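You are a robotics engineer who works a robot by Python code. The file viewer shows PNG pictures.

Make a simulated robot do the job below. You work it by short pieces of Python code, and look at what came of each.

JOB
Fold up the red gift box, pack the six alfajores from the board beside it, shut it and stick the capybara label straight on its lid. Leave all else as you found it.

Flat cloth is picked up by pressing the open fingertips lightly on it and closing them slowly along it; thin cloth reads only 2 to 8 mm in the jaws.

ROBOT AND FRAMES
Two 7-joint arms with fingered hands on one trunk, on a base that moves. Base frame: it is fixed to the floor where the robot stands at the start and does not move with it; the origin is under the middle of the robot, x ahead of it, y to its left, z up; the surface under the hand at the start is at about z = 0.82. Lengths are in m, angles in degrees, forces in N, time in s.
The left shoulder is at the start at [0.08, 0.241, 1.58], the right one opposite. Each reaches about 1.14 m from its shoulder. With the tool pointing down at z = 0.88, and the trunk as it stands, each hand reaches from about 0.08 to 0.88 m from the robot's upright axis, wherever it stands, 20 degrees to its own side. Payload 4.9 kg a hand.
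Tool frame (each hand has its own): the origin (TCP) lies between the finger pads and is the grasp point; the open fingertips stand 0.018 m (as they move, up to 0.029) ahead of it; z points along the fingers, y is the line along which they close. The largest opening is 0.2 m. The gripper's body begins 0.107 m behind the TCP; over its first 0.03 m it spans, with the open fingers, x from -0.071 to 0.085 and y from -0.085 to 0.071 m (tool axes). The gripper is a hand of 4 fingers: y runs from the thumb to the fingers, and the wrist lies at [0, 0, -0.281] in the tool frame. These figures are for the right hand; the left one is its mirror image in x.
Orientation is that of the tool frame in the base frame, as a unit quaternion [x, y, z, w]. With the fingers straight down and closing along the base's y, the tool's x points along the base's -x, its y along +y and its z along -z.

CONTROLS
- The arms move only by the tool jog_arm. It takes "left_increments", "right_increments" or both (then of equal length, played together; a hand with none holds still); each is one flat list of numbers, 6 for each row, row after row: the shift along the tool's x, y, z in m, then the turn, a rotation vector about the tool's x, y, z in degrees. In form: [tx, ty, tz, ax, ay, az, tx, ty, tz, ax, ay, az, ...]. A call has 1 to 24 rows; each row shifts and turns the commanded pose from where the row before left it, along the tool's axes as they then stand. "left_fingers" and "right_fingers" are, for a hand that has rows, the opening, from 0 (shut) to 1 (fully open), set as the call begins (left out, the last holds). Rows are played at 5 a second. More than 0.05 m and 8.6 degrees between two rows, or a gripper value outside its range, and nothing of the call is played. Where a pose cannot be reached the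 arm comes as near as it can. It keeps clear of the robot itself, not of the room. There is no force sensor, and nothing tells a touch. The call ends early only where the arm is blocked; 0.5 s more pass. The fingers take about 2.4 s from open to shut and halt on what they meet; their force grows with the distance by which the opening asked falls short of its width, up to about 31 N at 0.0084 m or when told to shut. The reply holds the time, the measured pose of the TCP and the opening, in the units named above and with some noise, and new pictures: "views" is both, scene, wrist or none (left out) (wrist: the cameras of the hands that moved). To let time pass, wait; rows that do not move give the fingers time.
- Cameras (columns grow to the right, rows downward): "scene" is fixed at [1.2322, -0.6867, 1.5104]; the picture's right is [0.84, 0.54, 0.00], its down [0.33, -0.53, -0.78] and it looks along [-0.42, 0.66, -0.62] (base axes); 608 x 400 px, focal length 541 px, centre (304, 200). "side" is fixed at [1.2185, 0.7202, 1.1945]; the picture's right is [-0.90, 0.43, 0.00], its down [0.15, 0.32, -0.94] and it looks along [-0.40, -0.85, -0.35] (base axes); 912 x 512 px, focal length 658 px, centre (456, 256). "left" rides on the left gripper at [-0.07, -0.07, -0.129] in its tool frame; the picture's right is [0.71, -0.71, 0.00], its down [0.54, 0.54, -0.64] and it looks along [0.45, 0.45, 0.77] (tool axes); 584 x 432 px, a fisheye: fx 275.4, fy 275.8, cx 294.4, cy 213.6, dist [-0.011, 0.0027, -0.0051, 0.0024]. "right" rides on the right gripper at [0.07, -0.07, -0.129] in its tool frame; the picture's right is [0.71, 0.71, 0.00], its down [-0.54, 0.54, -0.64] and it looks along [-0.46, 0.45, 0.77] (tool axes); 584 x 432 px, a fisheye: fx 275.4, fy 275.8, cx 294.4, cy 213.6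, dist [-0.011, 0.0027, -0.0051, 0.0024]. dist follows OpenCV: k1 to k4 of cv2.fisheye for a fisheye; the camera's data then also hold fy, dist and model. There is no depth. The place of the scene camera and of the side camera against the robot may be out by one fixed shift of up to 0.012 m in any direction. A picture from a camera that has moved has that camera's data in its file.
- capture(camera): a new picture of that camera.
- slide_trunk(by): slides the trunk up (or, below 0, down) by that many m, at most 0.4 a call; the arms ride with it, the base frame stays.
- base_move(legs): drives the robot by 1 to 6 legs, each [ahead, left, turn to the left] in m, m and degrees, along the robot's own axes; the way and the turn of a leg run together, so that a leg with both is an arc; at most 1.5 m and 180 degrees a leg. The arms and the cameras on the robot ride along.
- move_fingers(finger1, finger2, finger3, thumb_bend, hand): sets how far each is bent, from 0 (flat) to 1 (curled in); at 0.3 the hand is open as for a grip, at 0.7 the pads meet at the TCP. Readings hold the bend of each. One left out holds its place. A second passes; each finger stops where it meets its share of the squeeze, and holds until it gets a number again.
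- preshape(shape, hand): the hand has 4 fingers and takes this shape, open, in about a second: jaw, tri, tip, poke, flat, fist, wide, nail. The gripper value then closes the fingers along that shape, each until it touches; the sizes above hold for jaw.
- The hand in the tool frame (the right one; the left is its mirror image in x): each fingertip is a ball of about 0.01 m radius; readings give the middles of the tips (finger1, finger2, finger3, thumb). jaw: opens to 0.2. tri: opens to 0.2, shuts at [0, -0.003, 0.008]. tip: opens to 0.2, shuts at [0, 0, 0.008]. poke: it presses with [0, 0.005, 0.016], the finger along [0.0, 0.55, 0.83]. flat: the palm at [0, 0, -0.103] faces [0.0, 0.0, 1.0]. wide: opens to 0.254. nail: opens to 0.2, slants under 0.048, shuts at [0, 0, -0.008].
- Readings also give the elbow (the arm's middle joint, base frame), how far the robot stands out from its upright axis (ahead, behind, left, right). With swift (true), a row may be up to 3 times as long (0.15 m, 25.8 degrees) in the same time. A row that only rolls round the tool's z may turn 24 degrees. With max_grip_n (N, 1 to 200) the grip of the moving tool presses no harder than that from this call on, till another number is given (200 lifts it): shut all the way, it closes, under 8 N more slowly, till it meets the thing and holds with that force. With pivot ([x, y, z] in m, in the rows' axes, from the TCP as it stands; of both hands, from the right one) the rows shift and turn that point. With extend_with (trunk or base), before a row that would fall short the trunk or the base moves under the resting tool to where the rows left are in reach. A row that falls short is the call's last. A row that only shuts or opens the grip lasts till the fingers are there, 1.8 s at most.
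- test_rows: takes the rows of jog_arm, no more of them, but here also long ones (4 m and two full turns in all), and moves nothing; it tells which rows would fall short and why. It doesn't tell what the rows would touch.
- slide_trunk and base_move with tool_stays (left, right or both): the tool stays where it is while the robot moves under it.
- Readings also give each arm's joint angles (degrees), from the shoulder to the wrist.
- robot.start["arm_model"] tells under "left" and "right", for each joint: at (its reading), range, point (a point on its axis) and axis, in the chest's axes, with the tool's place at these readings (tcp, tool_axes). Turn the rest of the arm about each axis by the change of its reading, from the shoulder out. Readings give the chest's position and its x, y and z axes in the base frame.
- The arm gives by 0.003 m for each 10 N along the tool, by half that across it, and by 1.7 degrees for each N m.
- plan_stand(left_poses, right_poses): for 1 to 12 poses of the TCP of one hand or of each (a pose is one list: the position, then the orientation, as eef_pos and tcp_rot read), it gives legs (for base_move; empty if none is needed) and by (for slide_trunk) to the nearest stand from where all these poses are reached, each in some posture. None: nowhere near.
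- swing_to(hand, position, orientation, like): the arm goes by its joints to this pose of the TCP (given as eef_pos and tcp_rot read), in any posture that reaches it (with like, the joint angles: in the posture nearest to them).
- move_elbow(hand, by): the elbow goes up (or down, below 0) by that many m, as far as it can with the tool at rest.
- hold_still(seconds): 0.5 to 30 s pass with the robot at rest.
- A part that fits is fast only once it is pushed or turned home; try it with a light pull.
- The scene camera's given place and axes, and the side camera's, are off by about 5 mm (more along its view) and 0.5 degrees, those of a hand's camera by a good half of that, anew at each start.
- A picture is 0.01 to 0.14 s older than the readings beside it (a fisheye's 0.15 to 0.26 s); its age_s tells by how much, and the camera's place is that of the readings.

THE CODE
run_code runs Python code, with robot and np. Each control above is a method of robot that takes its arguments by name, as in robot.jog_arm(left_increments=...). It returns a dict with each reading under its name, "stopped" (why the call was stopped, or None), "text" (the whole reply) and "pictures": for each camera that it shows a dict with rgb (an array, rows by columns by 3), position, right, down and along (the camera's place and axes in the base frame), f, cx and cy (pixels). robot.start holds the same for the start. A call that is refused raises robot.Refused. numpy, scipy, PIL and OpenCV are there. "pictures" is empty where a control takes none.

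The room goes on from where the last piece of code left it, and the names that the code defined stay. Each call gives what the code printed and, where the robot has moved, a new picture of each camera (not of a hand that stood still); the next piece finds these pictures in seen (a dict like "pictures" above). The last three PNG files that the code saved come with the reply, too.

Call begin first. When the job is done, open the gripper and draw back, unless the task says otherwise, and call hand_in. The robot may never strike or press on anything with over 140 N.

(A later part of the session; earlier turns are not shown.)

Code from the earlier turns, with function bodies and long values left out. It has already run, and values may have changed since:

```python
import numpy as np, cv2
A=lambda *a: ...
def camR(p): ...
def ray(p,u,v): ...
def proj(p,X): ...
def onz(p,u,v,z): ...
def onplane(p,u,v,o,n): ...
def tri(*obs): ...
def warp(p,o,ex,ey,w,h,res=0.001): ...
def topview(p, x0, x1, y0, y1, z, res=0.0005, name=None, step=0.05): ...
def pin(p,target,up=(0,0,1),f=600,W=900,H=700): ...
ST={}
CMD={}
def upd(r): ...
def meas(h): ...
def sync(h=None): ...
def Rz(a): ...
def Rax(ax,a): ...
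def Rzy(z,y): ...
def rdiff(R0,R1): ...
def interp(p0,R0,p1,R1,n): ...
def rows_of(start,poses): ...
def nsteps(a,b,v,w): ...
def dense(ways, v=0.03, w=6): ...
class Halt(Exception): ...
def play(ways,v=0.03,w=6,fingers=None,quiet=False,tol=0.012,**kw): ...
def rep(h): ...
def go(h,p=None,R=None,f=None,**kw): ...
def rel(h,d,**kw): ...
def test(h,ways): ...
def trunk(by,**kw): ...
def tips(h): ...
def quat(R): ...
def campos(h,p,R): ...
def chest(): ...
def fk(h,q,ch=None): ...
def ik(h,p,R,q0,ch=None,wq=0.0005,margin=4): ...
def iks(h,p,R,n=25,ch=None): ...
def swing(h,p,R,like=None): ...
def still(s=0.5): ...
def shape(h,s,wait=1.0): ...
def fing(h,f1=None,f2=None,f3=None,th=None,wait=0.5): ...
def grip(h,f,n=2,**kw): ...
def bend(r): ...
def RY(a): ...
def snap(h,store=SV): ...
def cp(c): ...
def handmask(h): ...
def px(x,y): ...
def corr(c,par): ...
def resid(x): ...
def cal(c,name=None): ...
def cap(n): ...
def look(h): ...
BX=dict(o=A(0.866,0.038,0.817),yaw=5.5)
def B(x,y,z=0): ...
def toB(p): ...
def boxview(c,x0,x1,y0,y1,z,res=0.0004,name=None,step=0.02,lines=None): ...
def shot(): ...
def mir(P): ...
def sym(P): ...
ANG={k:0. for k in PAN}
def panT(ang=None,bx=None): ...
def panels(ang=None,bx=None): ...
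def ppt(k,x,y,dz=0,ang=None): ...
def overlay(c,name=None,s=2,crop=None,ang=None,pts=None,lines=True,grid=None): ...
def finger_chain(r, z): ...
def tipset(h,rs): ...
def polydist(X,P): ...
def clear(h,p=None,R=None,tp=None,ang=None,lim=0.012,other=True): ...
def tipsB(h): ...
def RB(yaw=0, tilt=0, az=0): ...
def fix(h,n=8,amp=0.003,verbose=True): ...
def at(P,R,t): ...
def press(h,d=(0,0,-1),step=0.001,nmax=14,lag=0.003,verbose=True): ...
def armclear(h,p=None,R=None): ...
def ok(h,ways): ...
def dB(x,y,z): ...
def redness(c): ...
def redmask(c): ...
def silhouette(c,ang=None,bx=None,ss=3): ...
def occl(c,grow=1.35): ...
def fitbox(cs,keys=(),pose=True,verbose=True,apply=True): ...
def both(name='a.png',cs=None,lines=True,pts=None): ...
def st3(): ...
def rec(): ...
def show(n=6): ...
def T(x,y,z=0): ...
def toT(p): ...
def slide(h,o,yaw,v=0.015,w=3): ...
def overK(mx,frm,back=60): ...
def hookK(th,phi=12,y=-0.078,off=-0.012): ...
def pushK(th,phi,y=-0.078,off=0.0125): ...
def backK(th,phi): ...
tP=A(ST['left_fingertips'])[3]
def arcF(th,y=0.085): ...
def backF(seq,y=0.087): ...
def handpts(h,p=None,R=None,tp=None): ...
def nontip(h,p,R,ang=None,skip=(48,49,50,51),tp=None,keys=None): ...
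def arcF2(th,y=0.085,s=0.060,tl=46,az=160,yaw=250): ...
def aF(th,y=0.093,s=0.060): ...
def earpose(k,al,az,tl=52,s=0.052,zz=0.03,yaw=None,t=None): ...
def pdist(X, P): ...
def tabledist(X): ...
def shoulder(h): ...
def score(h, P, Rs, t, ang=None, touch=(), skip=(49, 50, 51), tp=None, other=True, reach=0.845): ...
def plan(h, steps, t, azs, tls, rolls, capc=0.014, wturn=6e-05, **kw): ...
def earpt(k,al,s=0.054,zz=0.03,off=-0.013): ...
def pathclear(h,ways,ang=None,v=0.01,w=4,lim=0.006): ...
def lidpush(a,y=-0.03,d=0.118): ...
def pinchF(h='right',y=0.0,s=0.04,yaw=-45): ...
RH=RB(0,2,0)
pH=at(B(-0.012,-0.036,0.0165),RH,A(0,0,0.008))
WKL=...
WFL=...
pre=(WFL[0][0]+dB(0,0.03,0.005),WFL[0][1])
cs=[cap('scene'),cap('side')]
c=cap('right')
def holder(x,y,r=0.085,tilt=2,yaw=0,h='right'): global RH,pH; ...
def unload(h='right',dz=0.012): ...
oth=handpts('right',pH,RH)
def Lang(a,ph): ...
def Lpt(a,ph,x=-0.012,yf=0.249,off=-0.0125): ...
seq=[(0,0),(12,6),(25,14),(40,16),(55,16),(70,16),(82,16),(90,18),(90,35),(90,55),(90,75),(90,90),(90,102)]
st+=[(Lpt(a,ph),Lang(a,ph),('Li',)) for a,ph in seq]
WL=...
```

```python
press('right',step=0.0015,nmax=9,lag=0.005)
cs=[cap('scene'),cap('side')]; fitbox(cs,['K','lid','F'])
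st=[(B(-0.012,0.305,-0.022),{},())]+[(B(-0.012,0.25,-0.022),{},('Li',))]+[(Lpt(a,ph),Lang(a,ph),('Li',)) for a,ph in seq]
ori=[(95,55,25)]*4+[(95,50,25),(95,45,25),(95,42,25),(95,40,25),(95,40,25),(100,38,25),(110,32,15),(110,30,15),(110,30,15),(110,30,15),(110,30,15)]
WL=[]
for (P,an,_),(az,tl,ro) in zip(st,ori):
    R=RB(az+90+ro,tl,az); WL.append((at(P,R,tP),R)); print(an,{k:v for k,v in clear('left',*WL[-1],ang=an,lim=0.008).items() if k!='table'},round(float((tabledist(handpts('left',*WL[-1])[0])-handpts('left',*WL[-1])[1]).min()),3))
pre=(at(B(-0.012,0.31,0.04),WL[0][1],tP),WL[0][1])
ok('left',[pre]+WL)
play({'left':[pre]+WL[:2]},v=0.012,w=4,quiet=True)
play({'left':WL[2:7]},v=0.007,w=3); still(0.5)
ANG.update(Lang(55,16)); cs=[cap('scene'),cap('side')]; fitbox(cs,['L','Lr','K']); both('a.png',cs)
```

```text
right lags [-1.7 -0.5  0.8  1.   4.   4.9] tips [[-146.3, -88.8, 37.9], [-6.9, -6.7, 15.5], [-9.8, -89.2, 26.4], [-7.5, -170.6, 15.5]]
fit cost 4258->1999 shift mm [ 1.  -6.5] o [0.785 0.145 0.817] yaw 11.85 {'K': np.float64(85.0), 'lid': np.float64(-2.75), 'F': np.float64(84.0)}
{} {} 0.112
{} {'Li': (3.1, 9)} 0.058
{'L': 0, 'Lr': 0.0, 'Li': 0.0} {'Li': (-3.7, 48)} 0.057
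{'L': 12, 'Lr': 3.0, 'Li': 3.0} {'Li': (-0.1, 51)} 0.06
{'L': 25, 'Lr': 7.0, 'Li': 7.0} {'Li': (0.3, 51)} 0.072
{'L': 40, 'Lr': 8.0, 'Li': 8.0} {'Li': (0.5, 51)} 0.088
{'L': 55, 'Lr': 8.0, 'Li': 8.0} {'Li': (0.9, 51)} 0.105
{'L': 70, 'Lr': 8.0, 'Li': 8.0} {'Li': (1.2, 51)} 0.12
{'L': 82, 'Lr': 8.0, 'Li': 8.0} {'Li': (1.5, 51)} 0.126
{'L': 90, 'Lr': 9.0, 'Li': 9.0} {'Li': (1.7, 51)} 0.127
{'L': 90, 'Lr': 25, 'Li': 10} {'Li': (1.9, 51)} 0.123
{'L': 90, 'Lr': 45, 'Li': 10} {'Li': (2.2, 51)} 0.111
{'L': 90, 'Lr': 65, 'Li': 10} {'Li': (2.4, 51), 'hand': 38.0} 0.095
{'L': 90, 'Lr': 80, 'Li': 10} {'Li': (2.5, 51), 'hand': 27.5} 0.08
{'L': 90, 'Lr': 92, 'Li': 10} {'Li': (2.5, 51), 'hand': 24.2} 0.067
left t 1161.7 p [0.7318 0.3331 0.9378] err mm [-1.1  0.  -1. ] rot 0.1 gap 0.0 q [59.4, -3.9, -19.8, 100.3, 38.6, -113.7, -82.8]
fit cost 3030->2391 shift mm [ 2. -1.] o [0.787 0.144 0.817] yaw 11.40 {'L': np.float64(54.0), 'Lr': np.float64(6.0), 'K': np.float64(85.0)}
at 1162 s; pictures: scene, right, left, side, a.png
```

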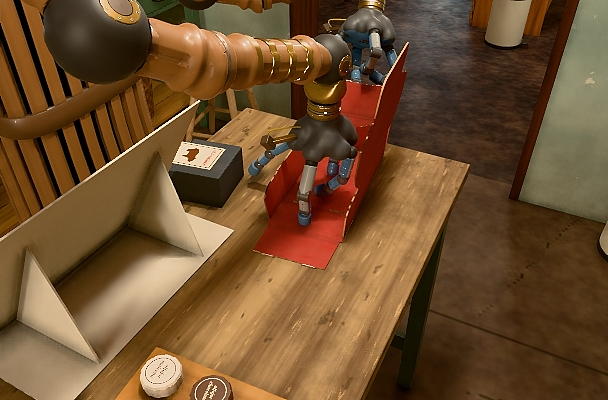

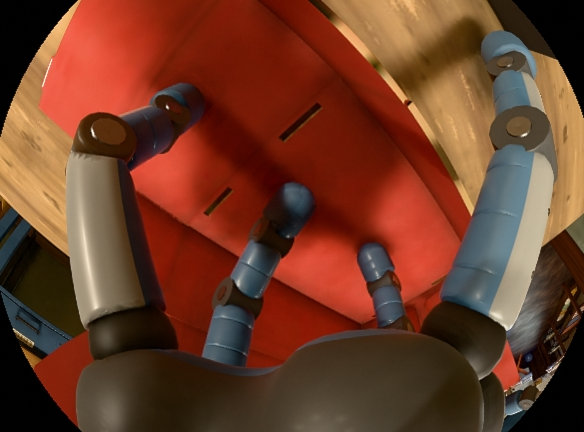

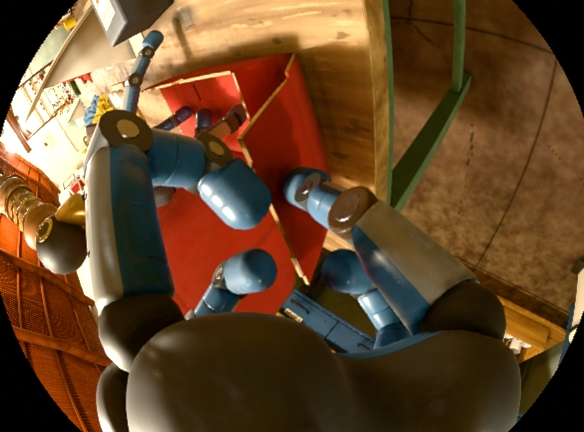

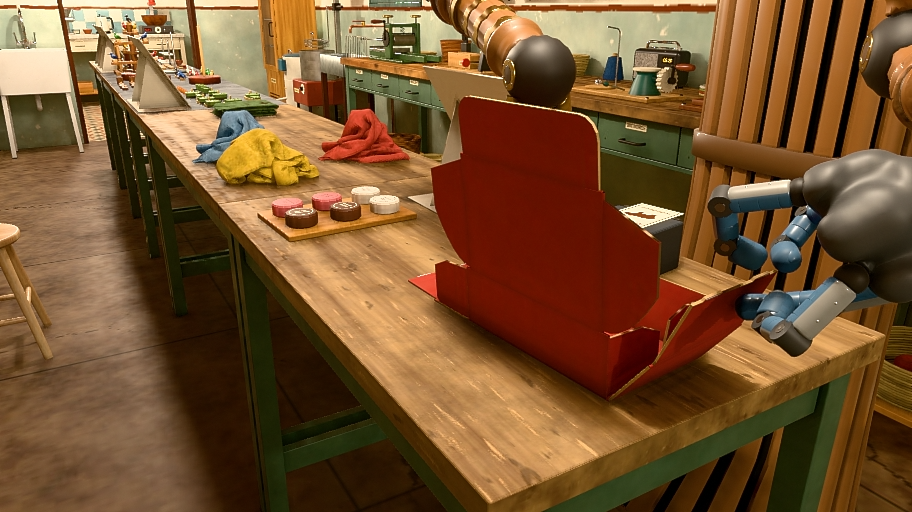

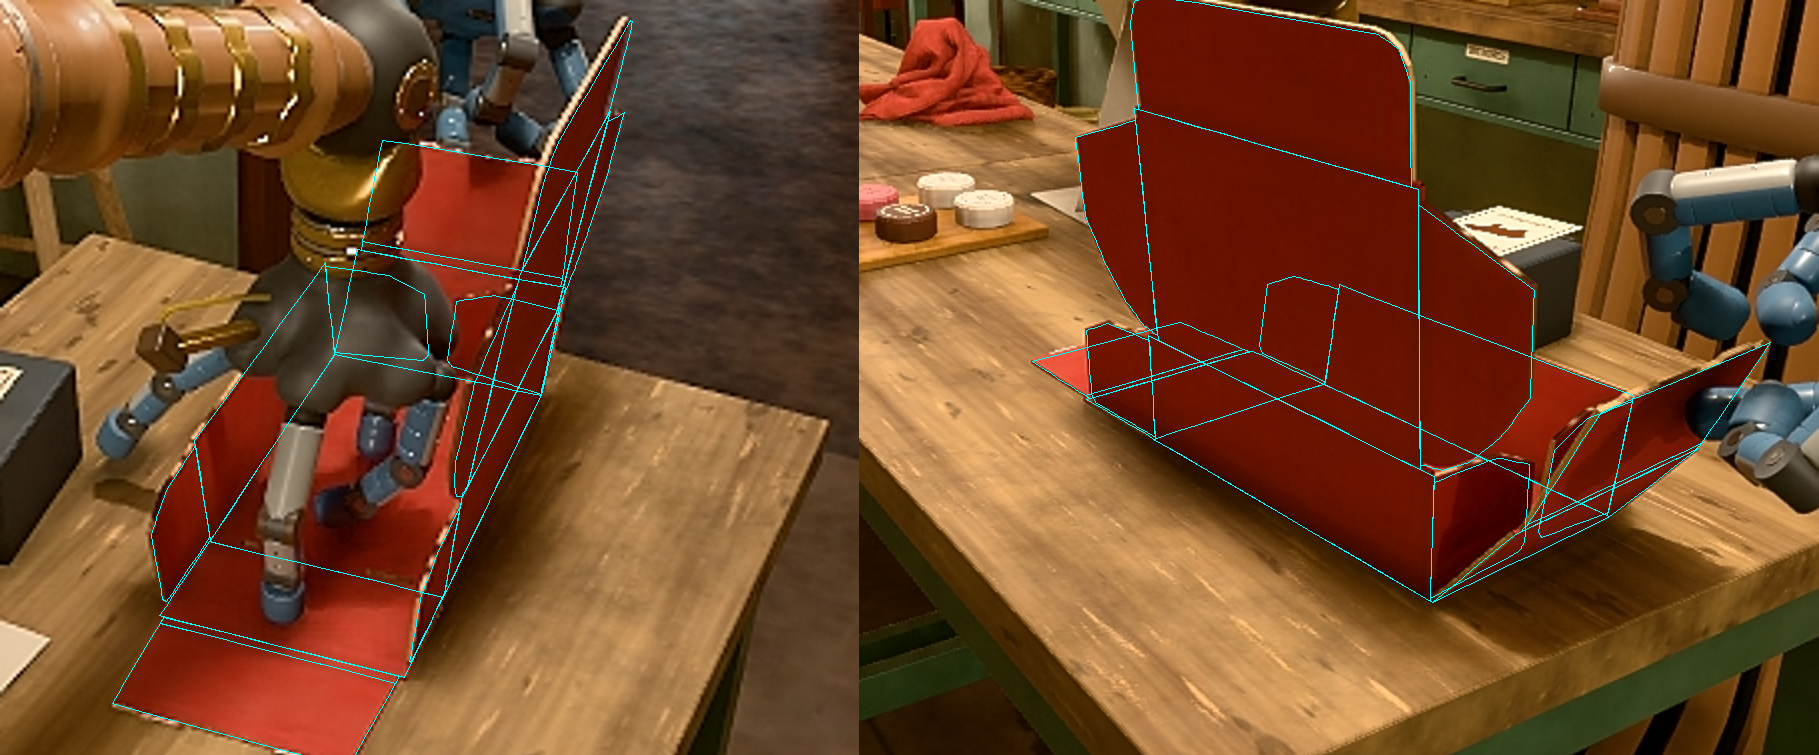

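```python
BX['o']=A(0.7855,0.1445,0.817); BX['yaw']=11.75
def mkL(a,ph,az,tl,ro,**kw):
    R=RB(az+90+ro,tl,az); return at(Lpt(a,ph,**kw),R,tP),R
w=[mkL(70,16,95,40,25),mkL(82,16,95,40,25),mkL(90,18,100,38,25)]
ok('left',w); play({'left':w},v=0.006,w=3); still(0.5)
ANG.update(Lang(89,18)); cs=[cap('scene'),cap('side')]; fitbox(cs,['L','Lr','K']); both('a.png',cs)
u,v=proj(cs[1],B(0.03,0.11,0.08)).astype(int); overlay(cs[1],'b.png',4,(u-110,v-90,u+110,v+110),lines=False)
```

```text
left t 1166.0 p [0.7467 0.2521 0.96  ] err mm [-3.1 -1.  -1.5] rot 0.4 gap 0.0 q [58.7, -12.3, -26.6, 111.8, 33.1, -109.2, -72.2]
fit cost 1905->1701 shift mm [ 1.  -0.5] o [0.7865 0.144  0.817 ] yaw 11.60 {'L': np.float64(89.5), 'Lr': np.float64(12.25), 'K': np.float64(85.0)}
at 1167 s; pictures: scene, left, side, a.png, b.png
```

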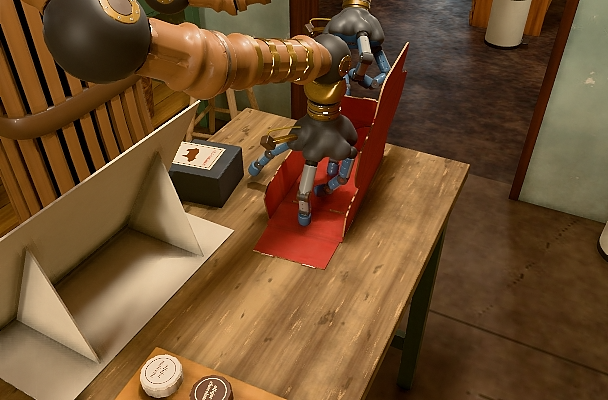

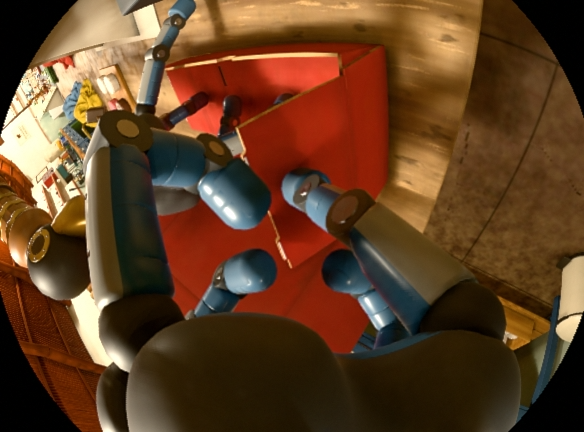

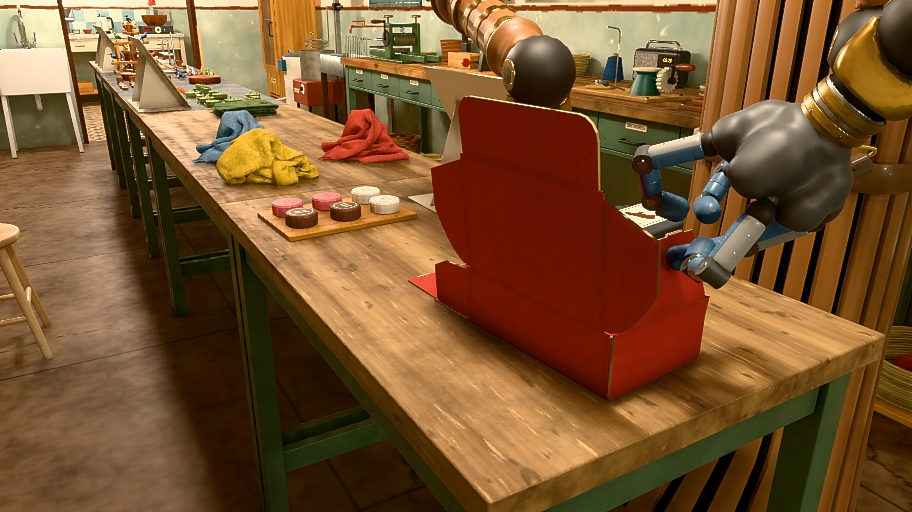

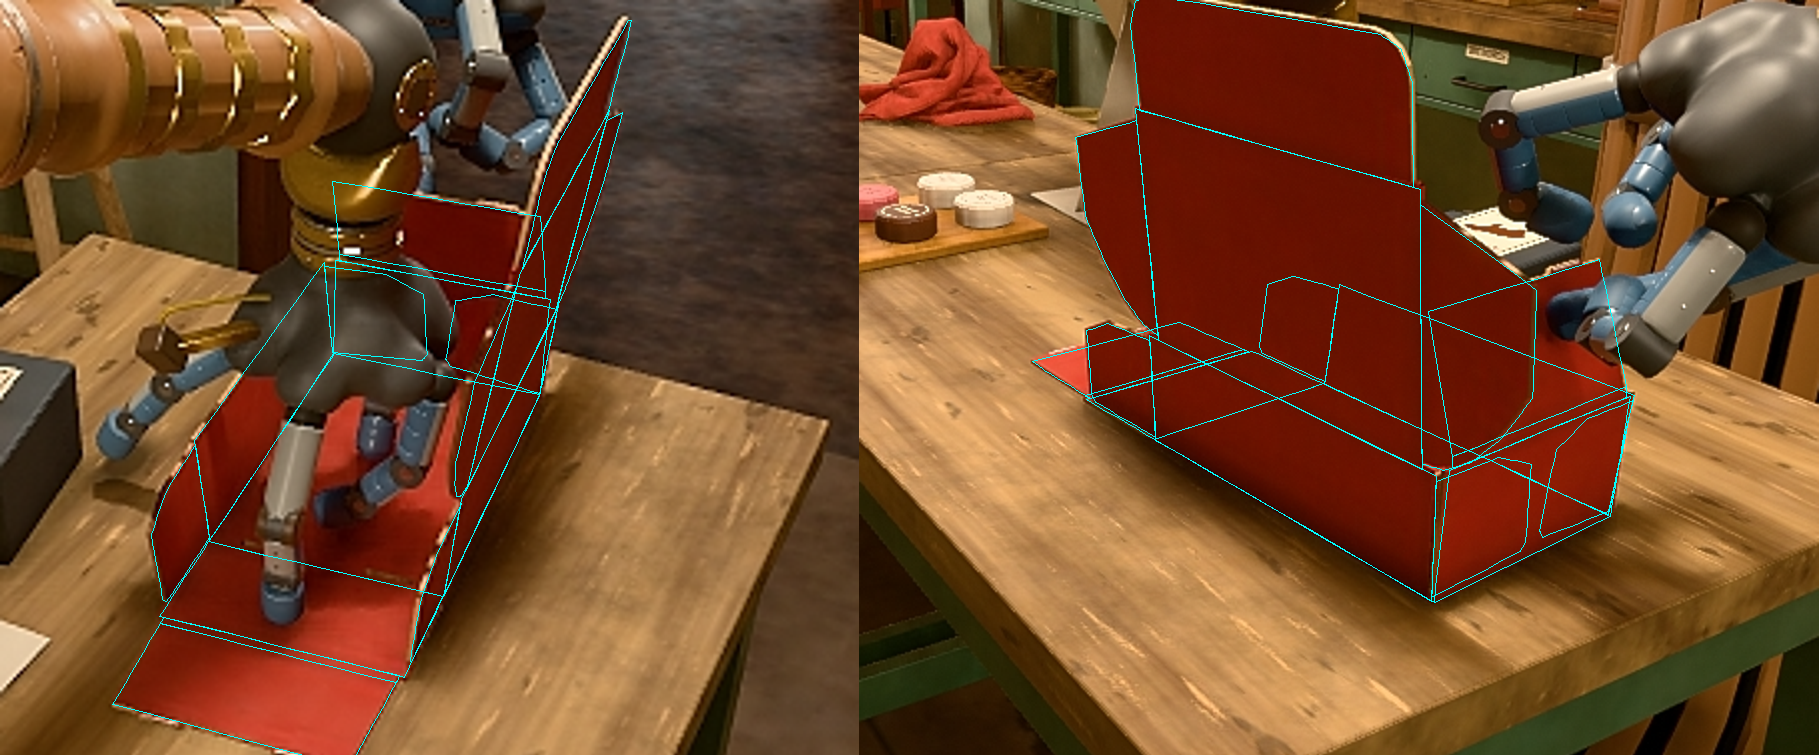

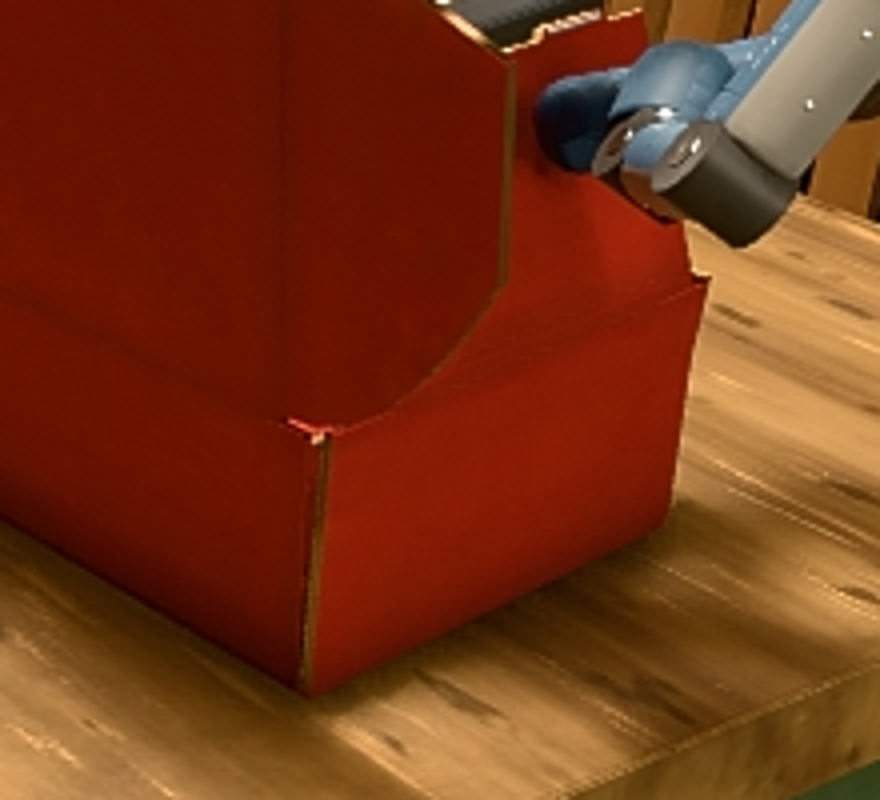

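```python
w=[mkL(90,ph,110,t,15) for ph,t in [(35,32),(55,30),(75,30),(90,30),(102,30)]]
for p,R in w[-2:]: print(clear('left',p,R,ang=Lang(90,102),lim=0.008))
ok('left',w); play({'left':w},v=0.005,w=3); still(0.5)
ANG.update({'L':90,'Lr':55,'Li':45}); cs=[cap('scene'),cap('side')]; fitbox(cs,['K']); both('a.png',cs)
c=cap('left'); overlay(c,'c.png',2)
u,v=proj(cs[1],B(0.03,0.11,0.06)).astype(int); overlay(cs[1],'b.png',5,(u-90,v-70,u+90,v+80),lines=False)
```

```text
{'hand': 20.1}
{'Li': (2.3, 51), 'hand': 16.8}
left t 1171.0 p [0.7576 0.1948 0.902 ] err mm [-4.4 -2.   0.3] rot 0.3 gap 0.0 q [54.0, -19.4, -30.3, 111.1, 20.4, -93.7, -73.0]
fit cost 1681->1675 shift mm [ 0.  -0.5] o [0.7865 0.1435 0.817 ] yaw 11.60 {'K': np.float64(85.0)}
at 1172 s; pictures: scene, left, side, a.png, c.png, b.png
```

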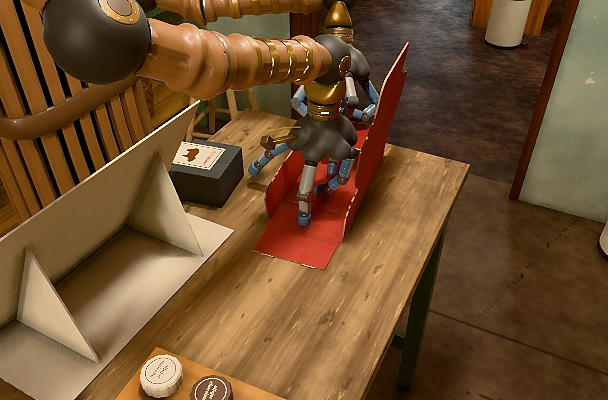

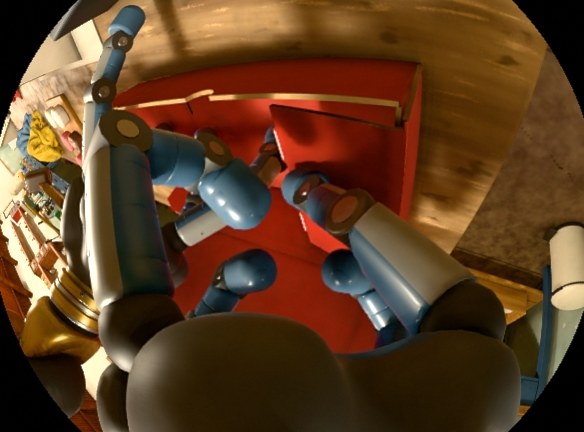

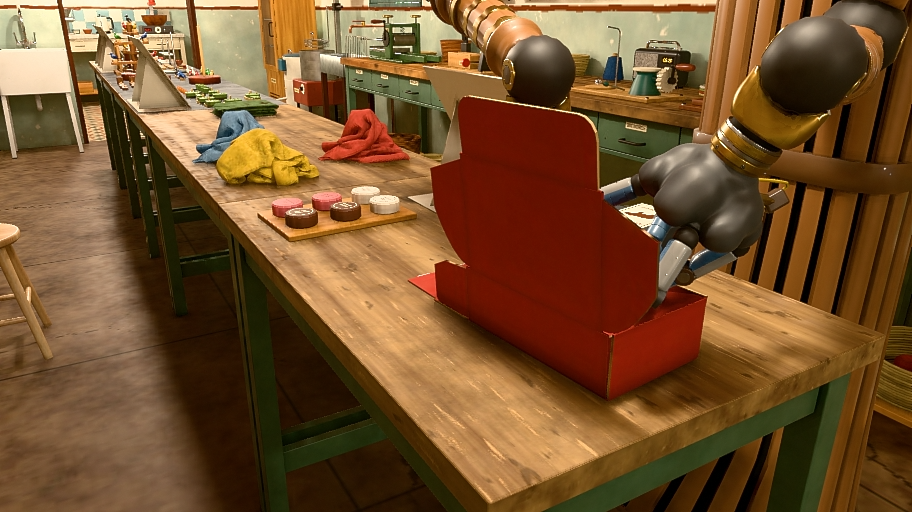

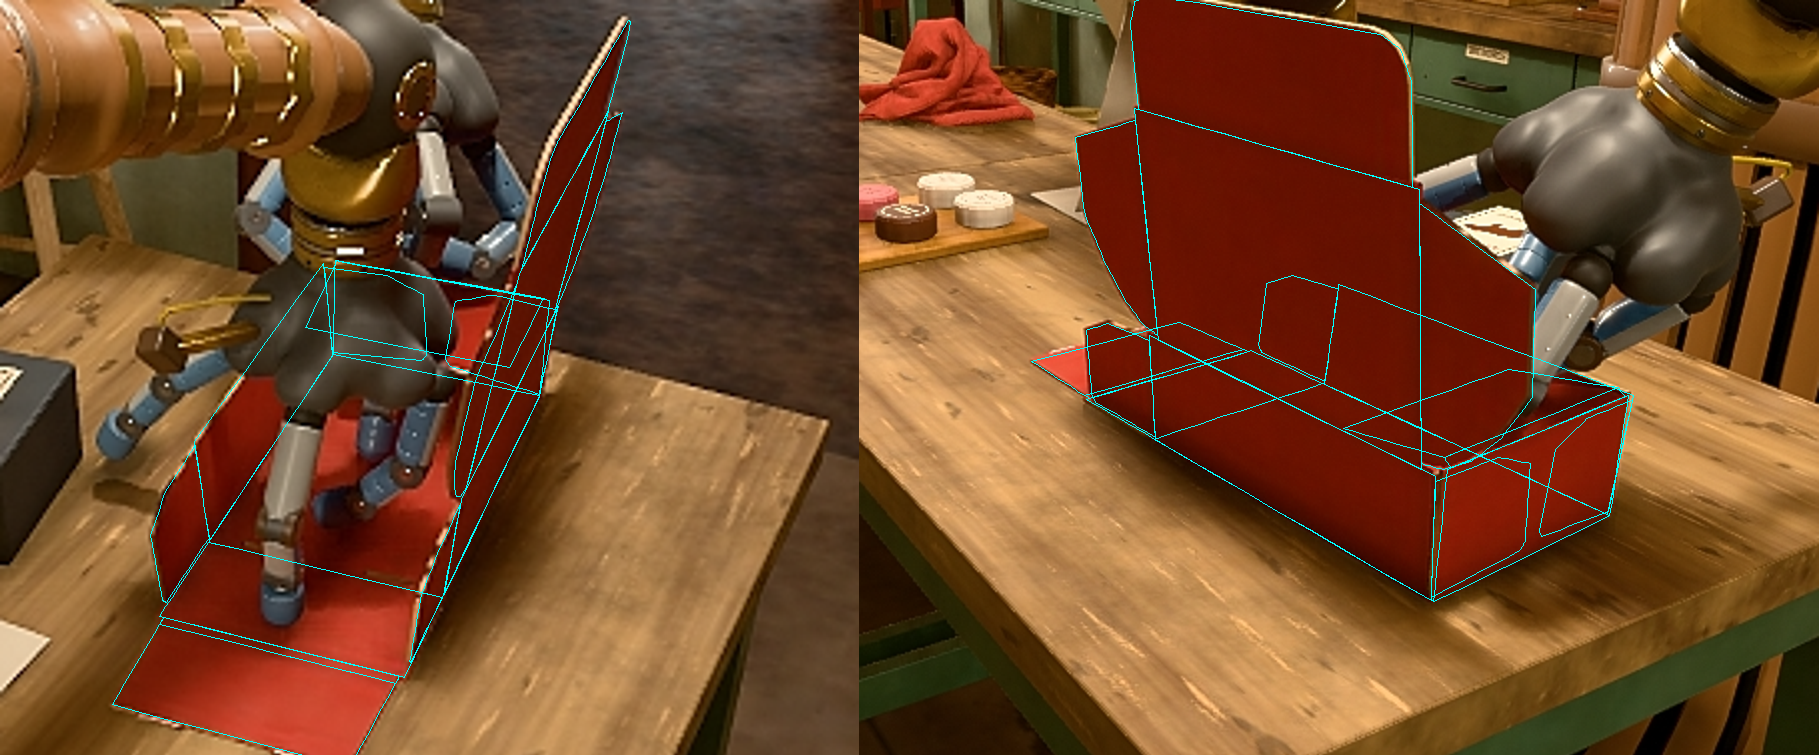

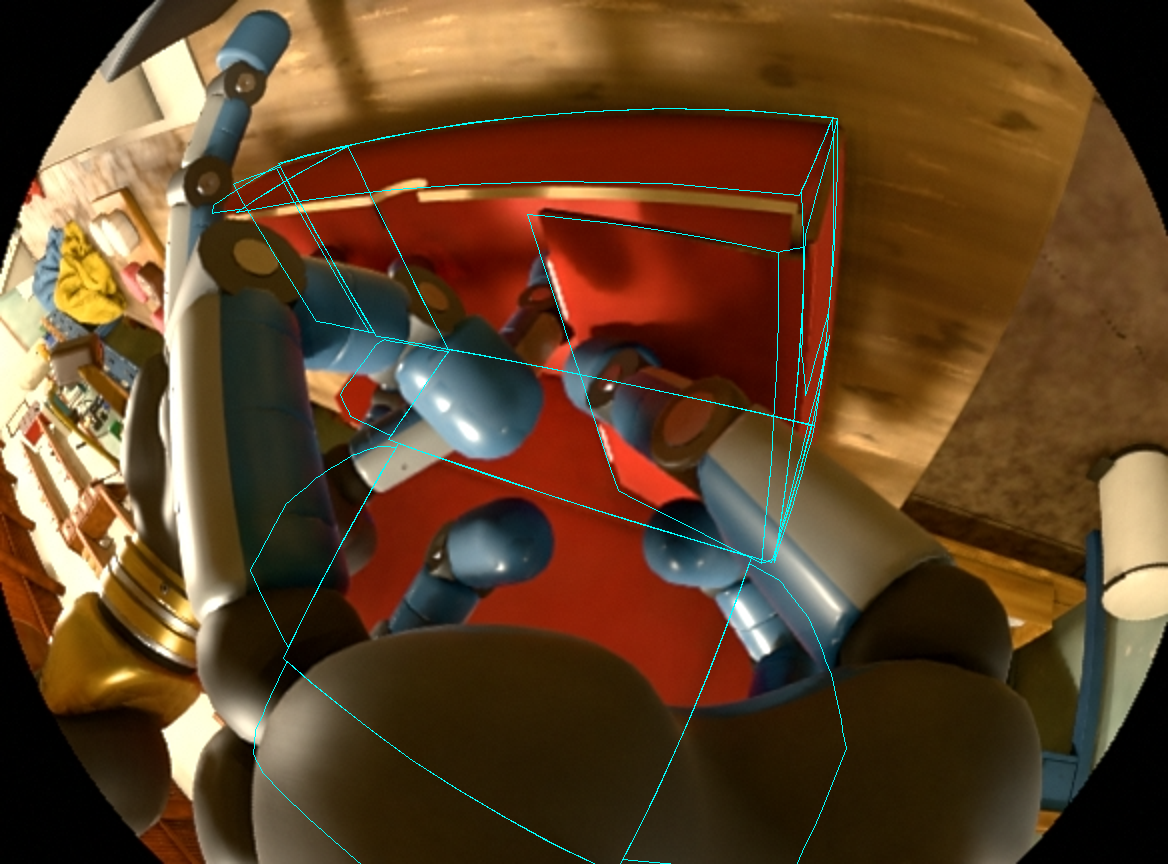

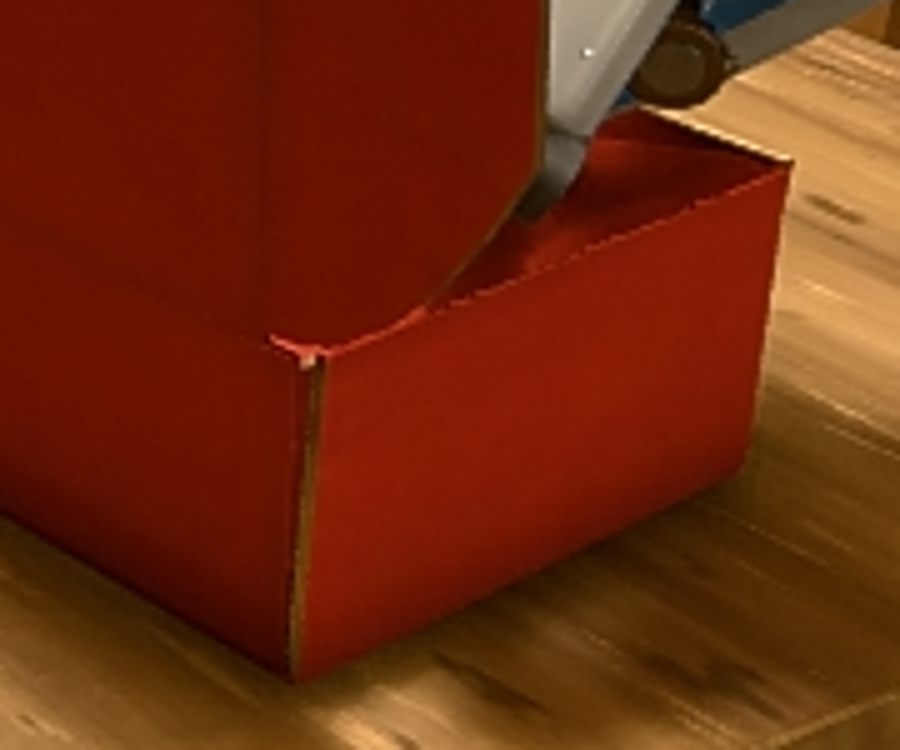

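```python
def Lang(a,ph): return {'L':a,'Lr':ph*0.52,'Li':ph*0.48}
w=[mkL(a,ph,az,tl,15) for a,ph,az,tl in [(83,88,110,30),(76,74,110,32),(69,60,108,35),(62,46,105,38),(55,34,105,40),(48,22,105,40)]]
for (p,R),(a,ph) in zip(w,[(83,88),(76,74),(69,60),(62,46),(58,42),(58,42)]): print(clear('left',p,R,ang=Lang(a,ph),lim=0.01))
ok('left',w); play({'left':w},v=0.007,w=3); still(1.0)
ANG.update(Lang(60,45)); cs=[cap('scene'),cap('side')]; fitbox(cs,['L','Lr','K']); both('a.png',cs); print(clear('left'))
```

```text
{'Li': (1.8, 51), 'hand': 37.6}
{'Li': (1.6, 51)}
{'Li': (1.4, 51)}
{'Li': (1.1, 51)}
{}
{}
left t 1178.1 p [0.7303 0.3397 0.9321] err mm [-2.4  0.4 -0.5] rot 0.5 gap 0.0 q [60.6, -7.4, -18.3, 103.6, 36.9, -109.2, -87.6]
fit cost 4705->2794 shift mm [0. 0.] o [0.7865 0.1435 0.817 ] yaw 11.60 {'L': np.float64(68.5), 'Lr': np.float64(39.400000000000006), 'K': np.float64(85.0)}
{}
at 1179 s; pictures: scene, left, side, a.png
```

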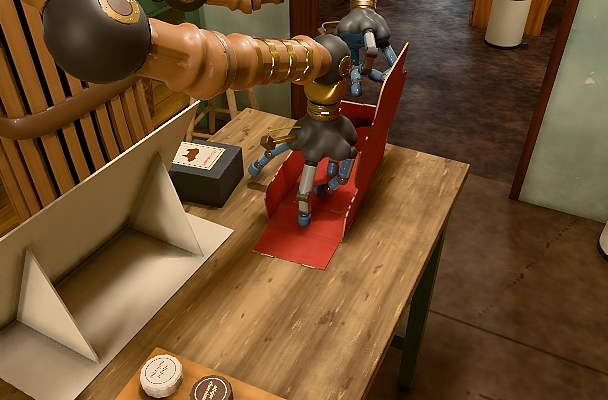

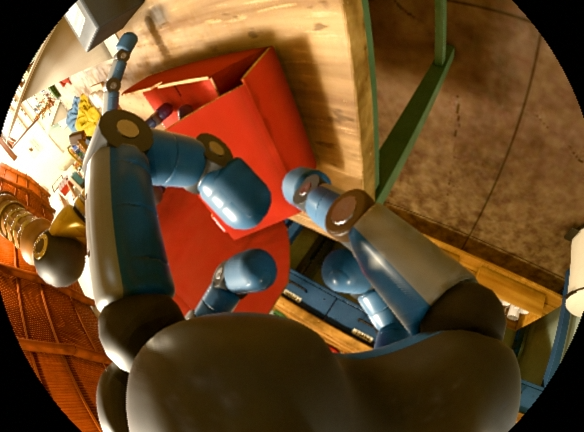

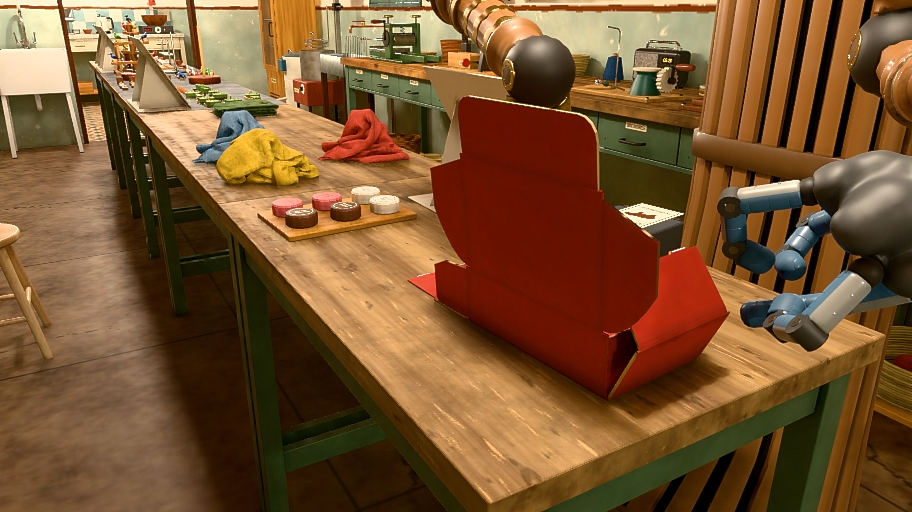

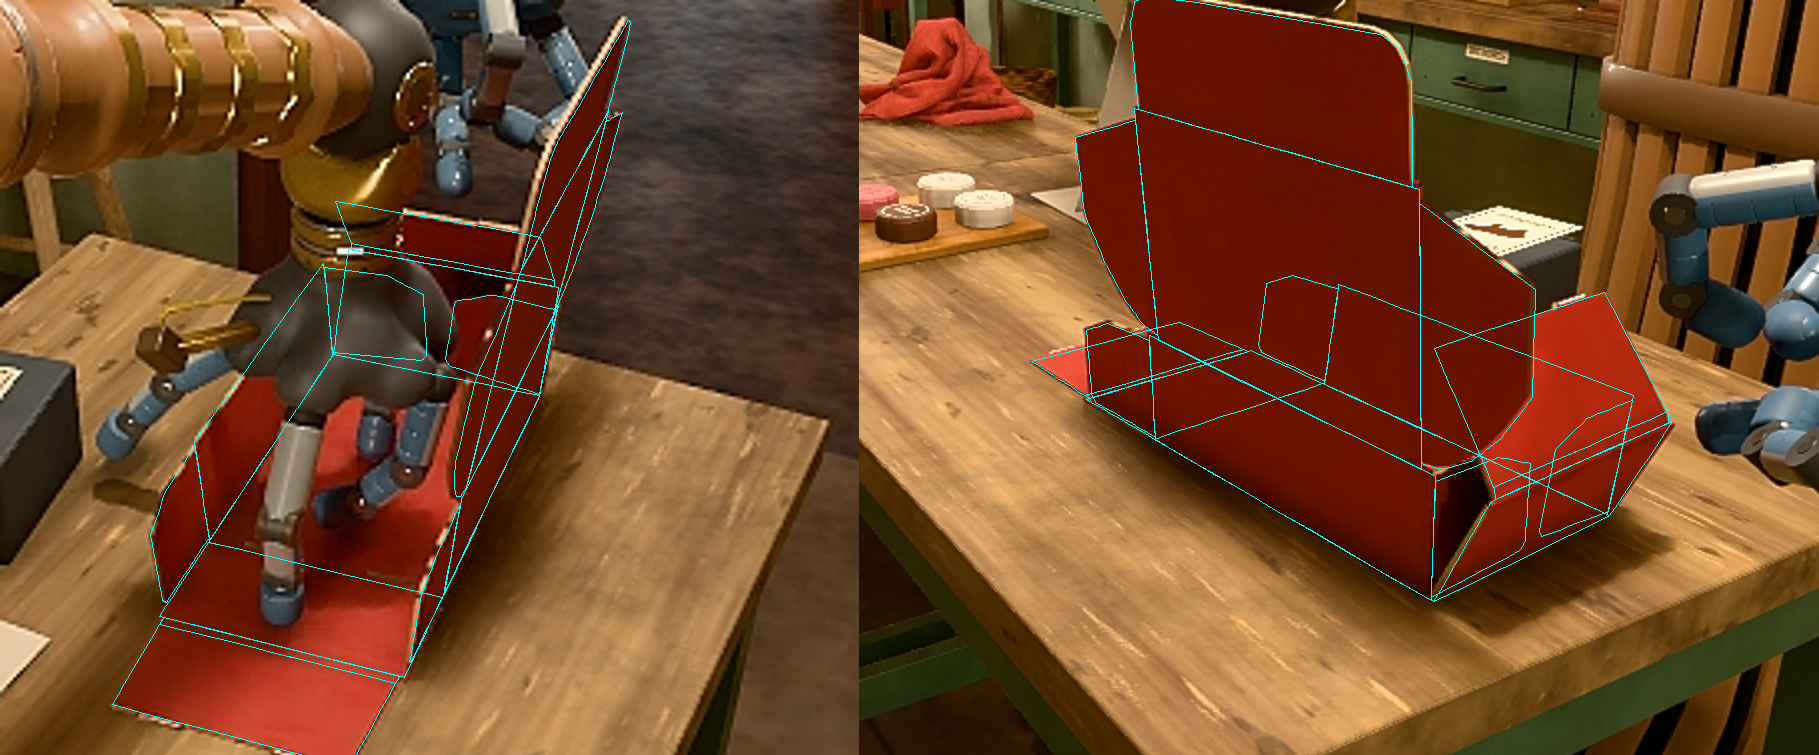

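```python
go('left',CMD['left'][0]+dB(0,0.05,0.03),v=0.02,quiet=True)
shape('left','jaw',wait=0); grip('left',0.48,n=3); still(1.0); print(ST['left_fingertips'])
XC=-0.005; E=0.012
def roll(a,ph,yf=0.25,z1=0.05,tilt=None,w=None,sq=0.0,side=1,ys=0.0):
    # returns (p,R,f): inner pair on the inner panel, outer pair on the outer wall (or free if tilt given)
    an=Lang(a,ph); I=toB(ppt('Li',XC,yf,-E,ang=an)); O=toB(ppt('L',XC,0.1145+z1,-E,ang=an))
    if tilt is None:
        d=O-I; w=np.linalg.norm(d)/2-sq; tilt=np.degrees(np.arctan2(-d[2],d[1])); M=(I+O)/2
    else: M=I+w*A(0,np.cos(np.radians(tilt)),-np.sin(np.radians(tilt)))
    R=RB(225,tilt,90); f=(w*2**.5-0.01)/0.1
    return at(B(*M),R,A(0,0,0.008)),R,f,tilt,an
S=[roll(60,50,tilt=48,w=0.041),roll(68,61,tilt=45,w=0.041),roll(80,72,tilt=38,w=0.041),roll(89,85,tilt=31,w=0.041),roll(90,97),roll(90,110),roll(90,122,z1=0.048),roll(90,135,z1=0.045),roll(90,148,yf=0.24,z1=0.043),roll(90,160,yf=0.234,z1=0.042),roll(90,170,yf=0.231,z1=0.042),roll(90,180,yf=0.228,z1=0.042)]
for p,R,f,tl,an in S:
    print(round(f,3),round(tl,1),(toB(p)*1000).round(0),an['L'],round(an['Lr']+an['Li']),clear('left',p,R,tp=tipset('left',[0.01+0.1*f]*4),ang=an,lim=0.008))
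test('left',[(s[0],s[1]) for s in S])
```

```text
[[-0.0565, 0.0004, 0.0084], [0.0004, 0.0566, 0.0076], [0.0581, 0.0005, 0.0076], [0.0003, -0.057, 0.0078]]
0.48 48 [ -5. 178. 103.] 60 50 {'Li': (0.5, 12)}
0.48 45 [ -5. 151. 103.] 68 61 {'Li': (0.5, 25)}
0.48 38 [ -5. 119.  98.] 80 72 {'Li': (0.5, 12)}
0.48 31 [-5. 98. 84.] 89 85 {'FL': (2.8, 51), 'KL': (1.8, 38), 'L': (1.6, 51), 'Li': (0.5, 25), 'hand': 40.2}
0.466 24.8 [-5. 94. 76.] 90 97 {'FL': (0.8, 51), 'KL': (-0.3, 38), 'L': (0.5, 38), 'Li': (0.5, 25), 'hand': 33.7}
0.434 15.5 [-5. 92. 69.] 90 110 {'FL': (0.7, 51), 'KL': (-0.4, 38), 'L': (0.5, 51), 'Li': (0.5, 12), 'hand': 32.4}
0.403 8.3 [-5. 92. 63.] 90 122 {'FL': (0.6, 51), 'KL': (-0.5, 38), 'L': (0.5, 51), 'Li': (0.5, 12), 'hand': 30.8}
0.36 1.0 [-5. 94. 55.] 90 135 {'FL': (0.5, 51), 'KL': (-0.7, 38), 'L': (0.5, 38), 'Lr': (7.2, 35), 'Li': (0.5, 12), 'hand': 32.2}
0.267 1.2 [ -5. 101.  53.] 90 148 {'FL': (0.3, 51), 'KL': (-1.0, 38), 'L': (0.5, 38), 'Li': (0.5, 12), 'hand': 38.2}
0.201 0.9 [ -5. 105.  52.] 90 160 {'FL': (0.2, 51), 'KL': (-1.2, 38), 'L': (0.5, 51), 'Li': (0.5, 25), 'hand': 40.5}
0.155 -1.1 [ -5. 108.  51.] 90 170 {'FL': (0.1, 51), 'KL': (-1.4, 38), 'L': (0.5, 38), 'Li': (0.5, 12), 'hand': 41.3}
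0.112 -1.7 [ -5. 111.  51.] 90 180 {'FL': (-0.1, 51), 'KL': (-1.6, 38), 'L': (0.5, 51), 'Li': (0.5, 12), 'hand': 43.8}
every row is in reach
left fingertips at the last pose, as now bent (base frame): [[0.726, 0.204, 0.858], [0.805, 0.221, 0.858], [0.789, 0.3, 0.86], [0.71, 0.283, 0.86]]
at 1185 s; pictures: scene, left, side
```

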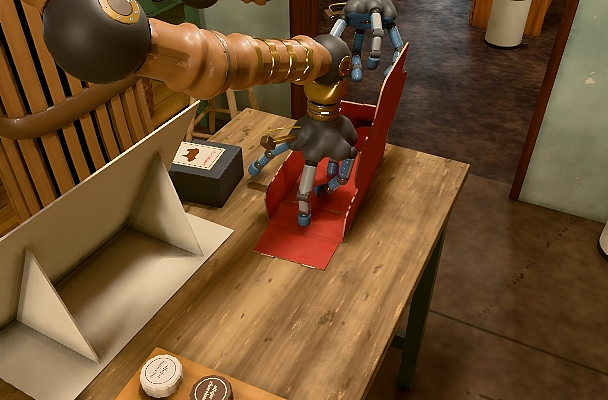

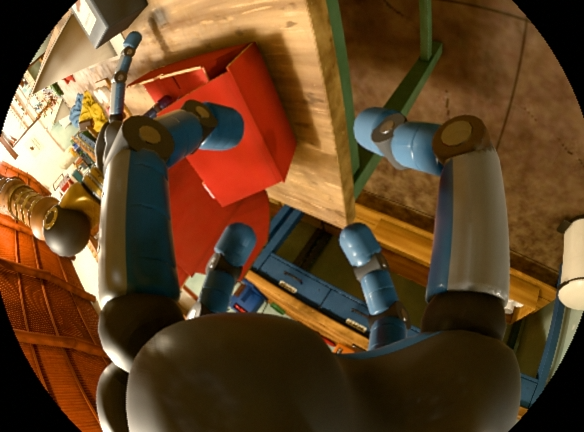

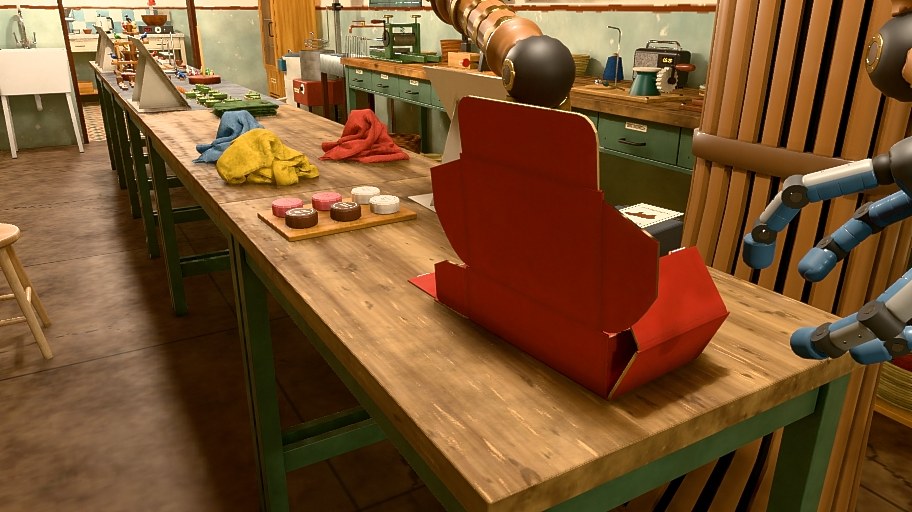

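```python
pre=(S[0][0]+dB(0,0.02,0.02),S[0][1]); print(pathclear('left',[pre]))
go('left',*pre,v=0.015,w=4,quiet=True); fix('left',n=6,amp=0.002)
def dostep(s,v=0.005): 
    play({'left':[(s[0],s[1])]},v=v,w=2.5,fingers={'left':float(np.clip(s[2],0,1))},quiet=True)
for s in S[:6]: dostep(s)
still(0.5); rep('left'); ANG.update(S[5][4]); print(tipsB('left').round(1))
cs=[cap('scene'),cap('side')]; fitbox(cs,['K']); both('a.png',cs); c=cap('left'); overlay(c,'c.png',2)
```

```text
{}
fix left [-1.7  0.7 -0.4] [-0.08  0.12 -0.  ] sd [0.9 0.7 0.5] [0.16 0.13 0.09]
left t 1209.5 p [0.7634 0.2339 0.8846] err mm [ 0.3  1.1 -1.7] rot 0.2 gap 0.0724 q [-69.9, -21.9, 58.1, 106.3, 32.9, -88.2, -23.8]
[[-36.1  61.2  69.1]
 [ 26.   60.9  69.1]
 [ 27.  121.3  50.9]
 [-35.3 121.8  52.3]]
fit cost 1921->1476 shift mm [ 1. -2.] o [0.7875 0.1415 0.817 ] yaw 11.60 {'K': np.float64(85.0)}
at 1209 s; pictures: scene, right, left, side, a.png, c.png
```

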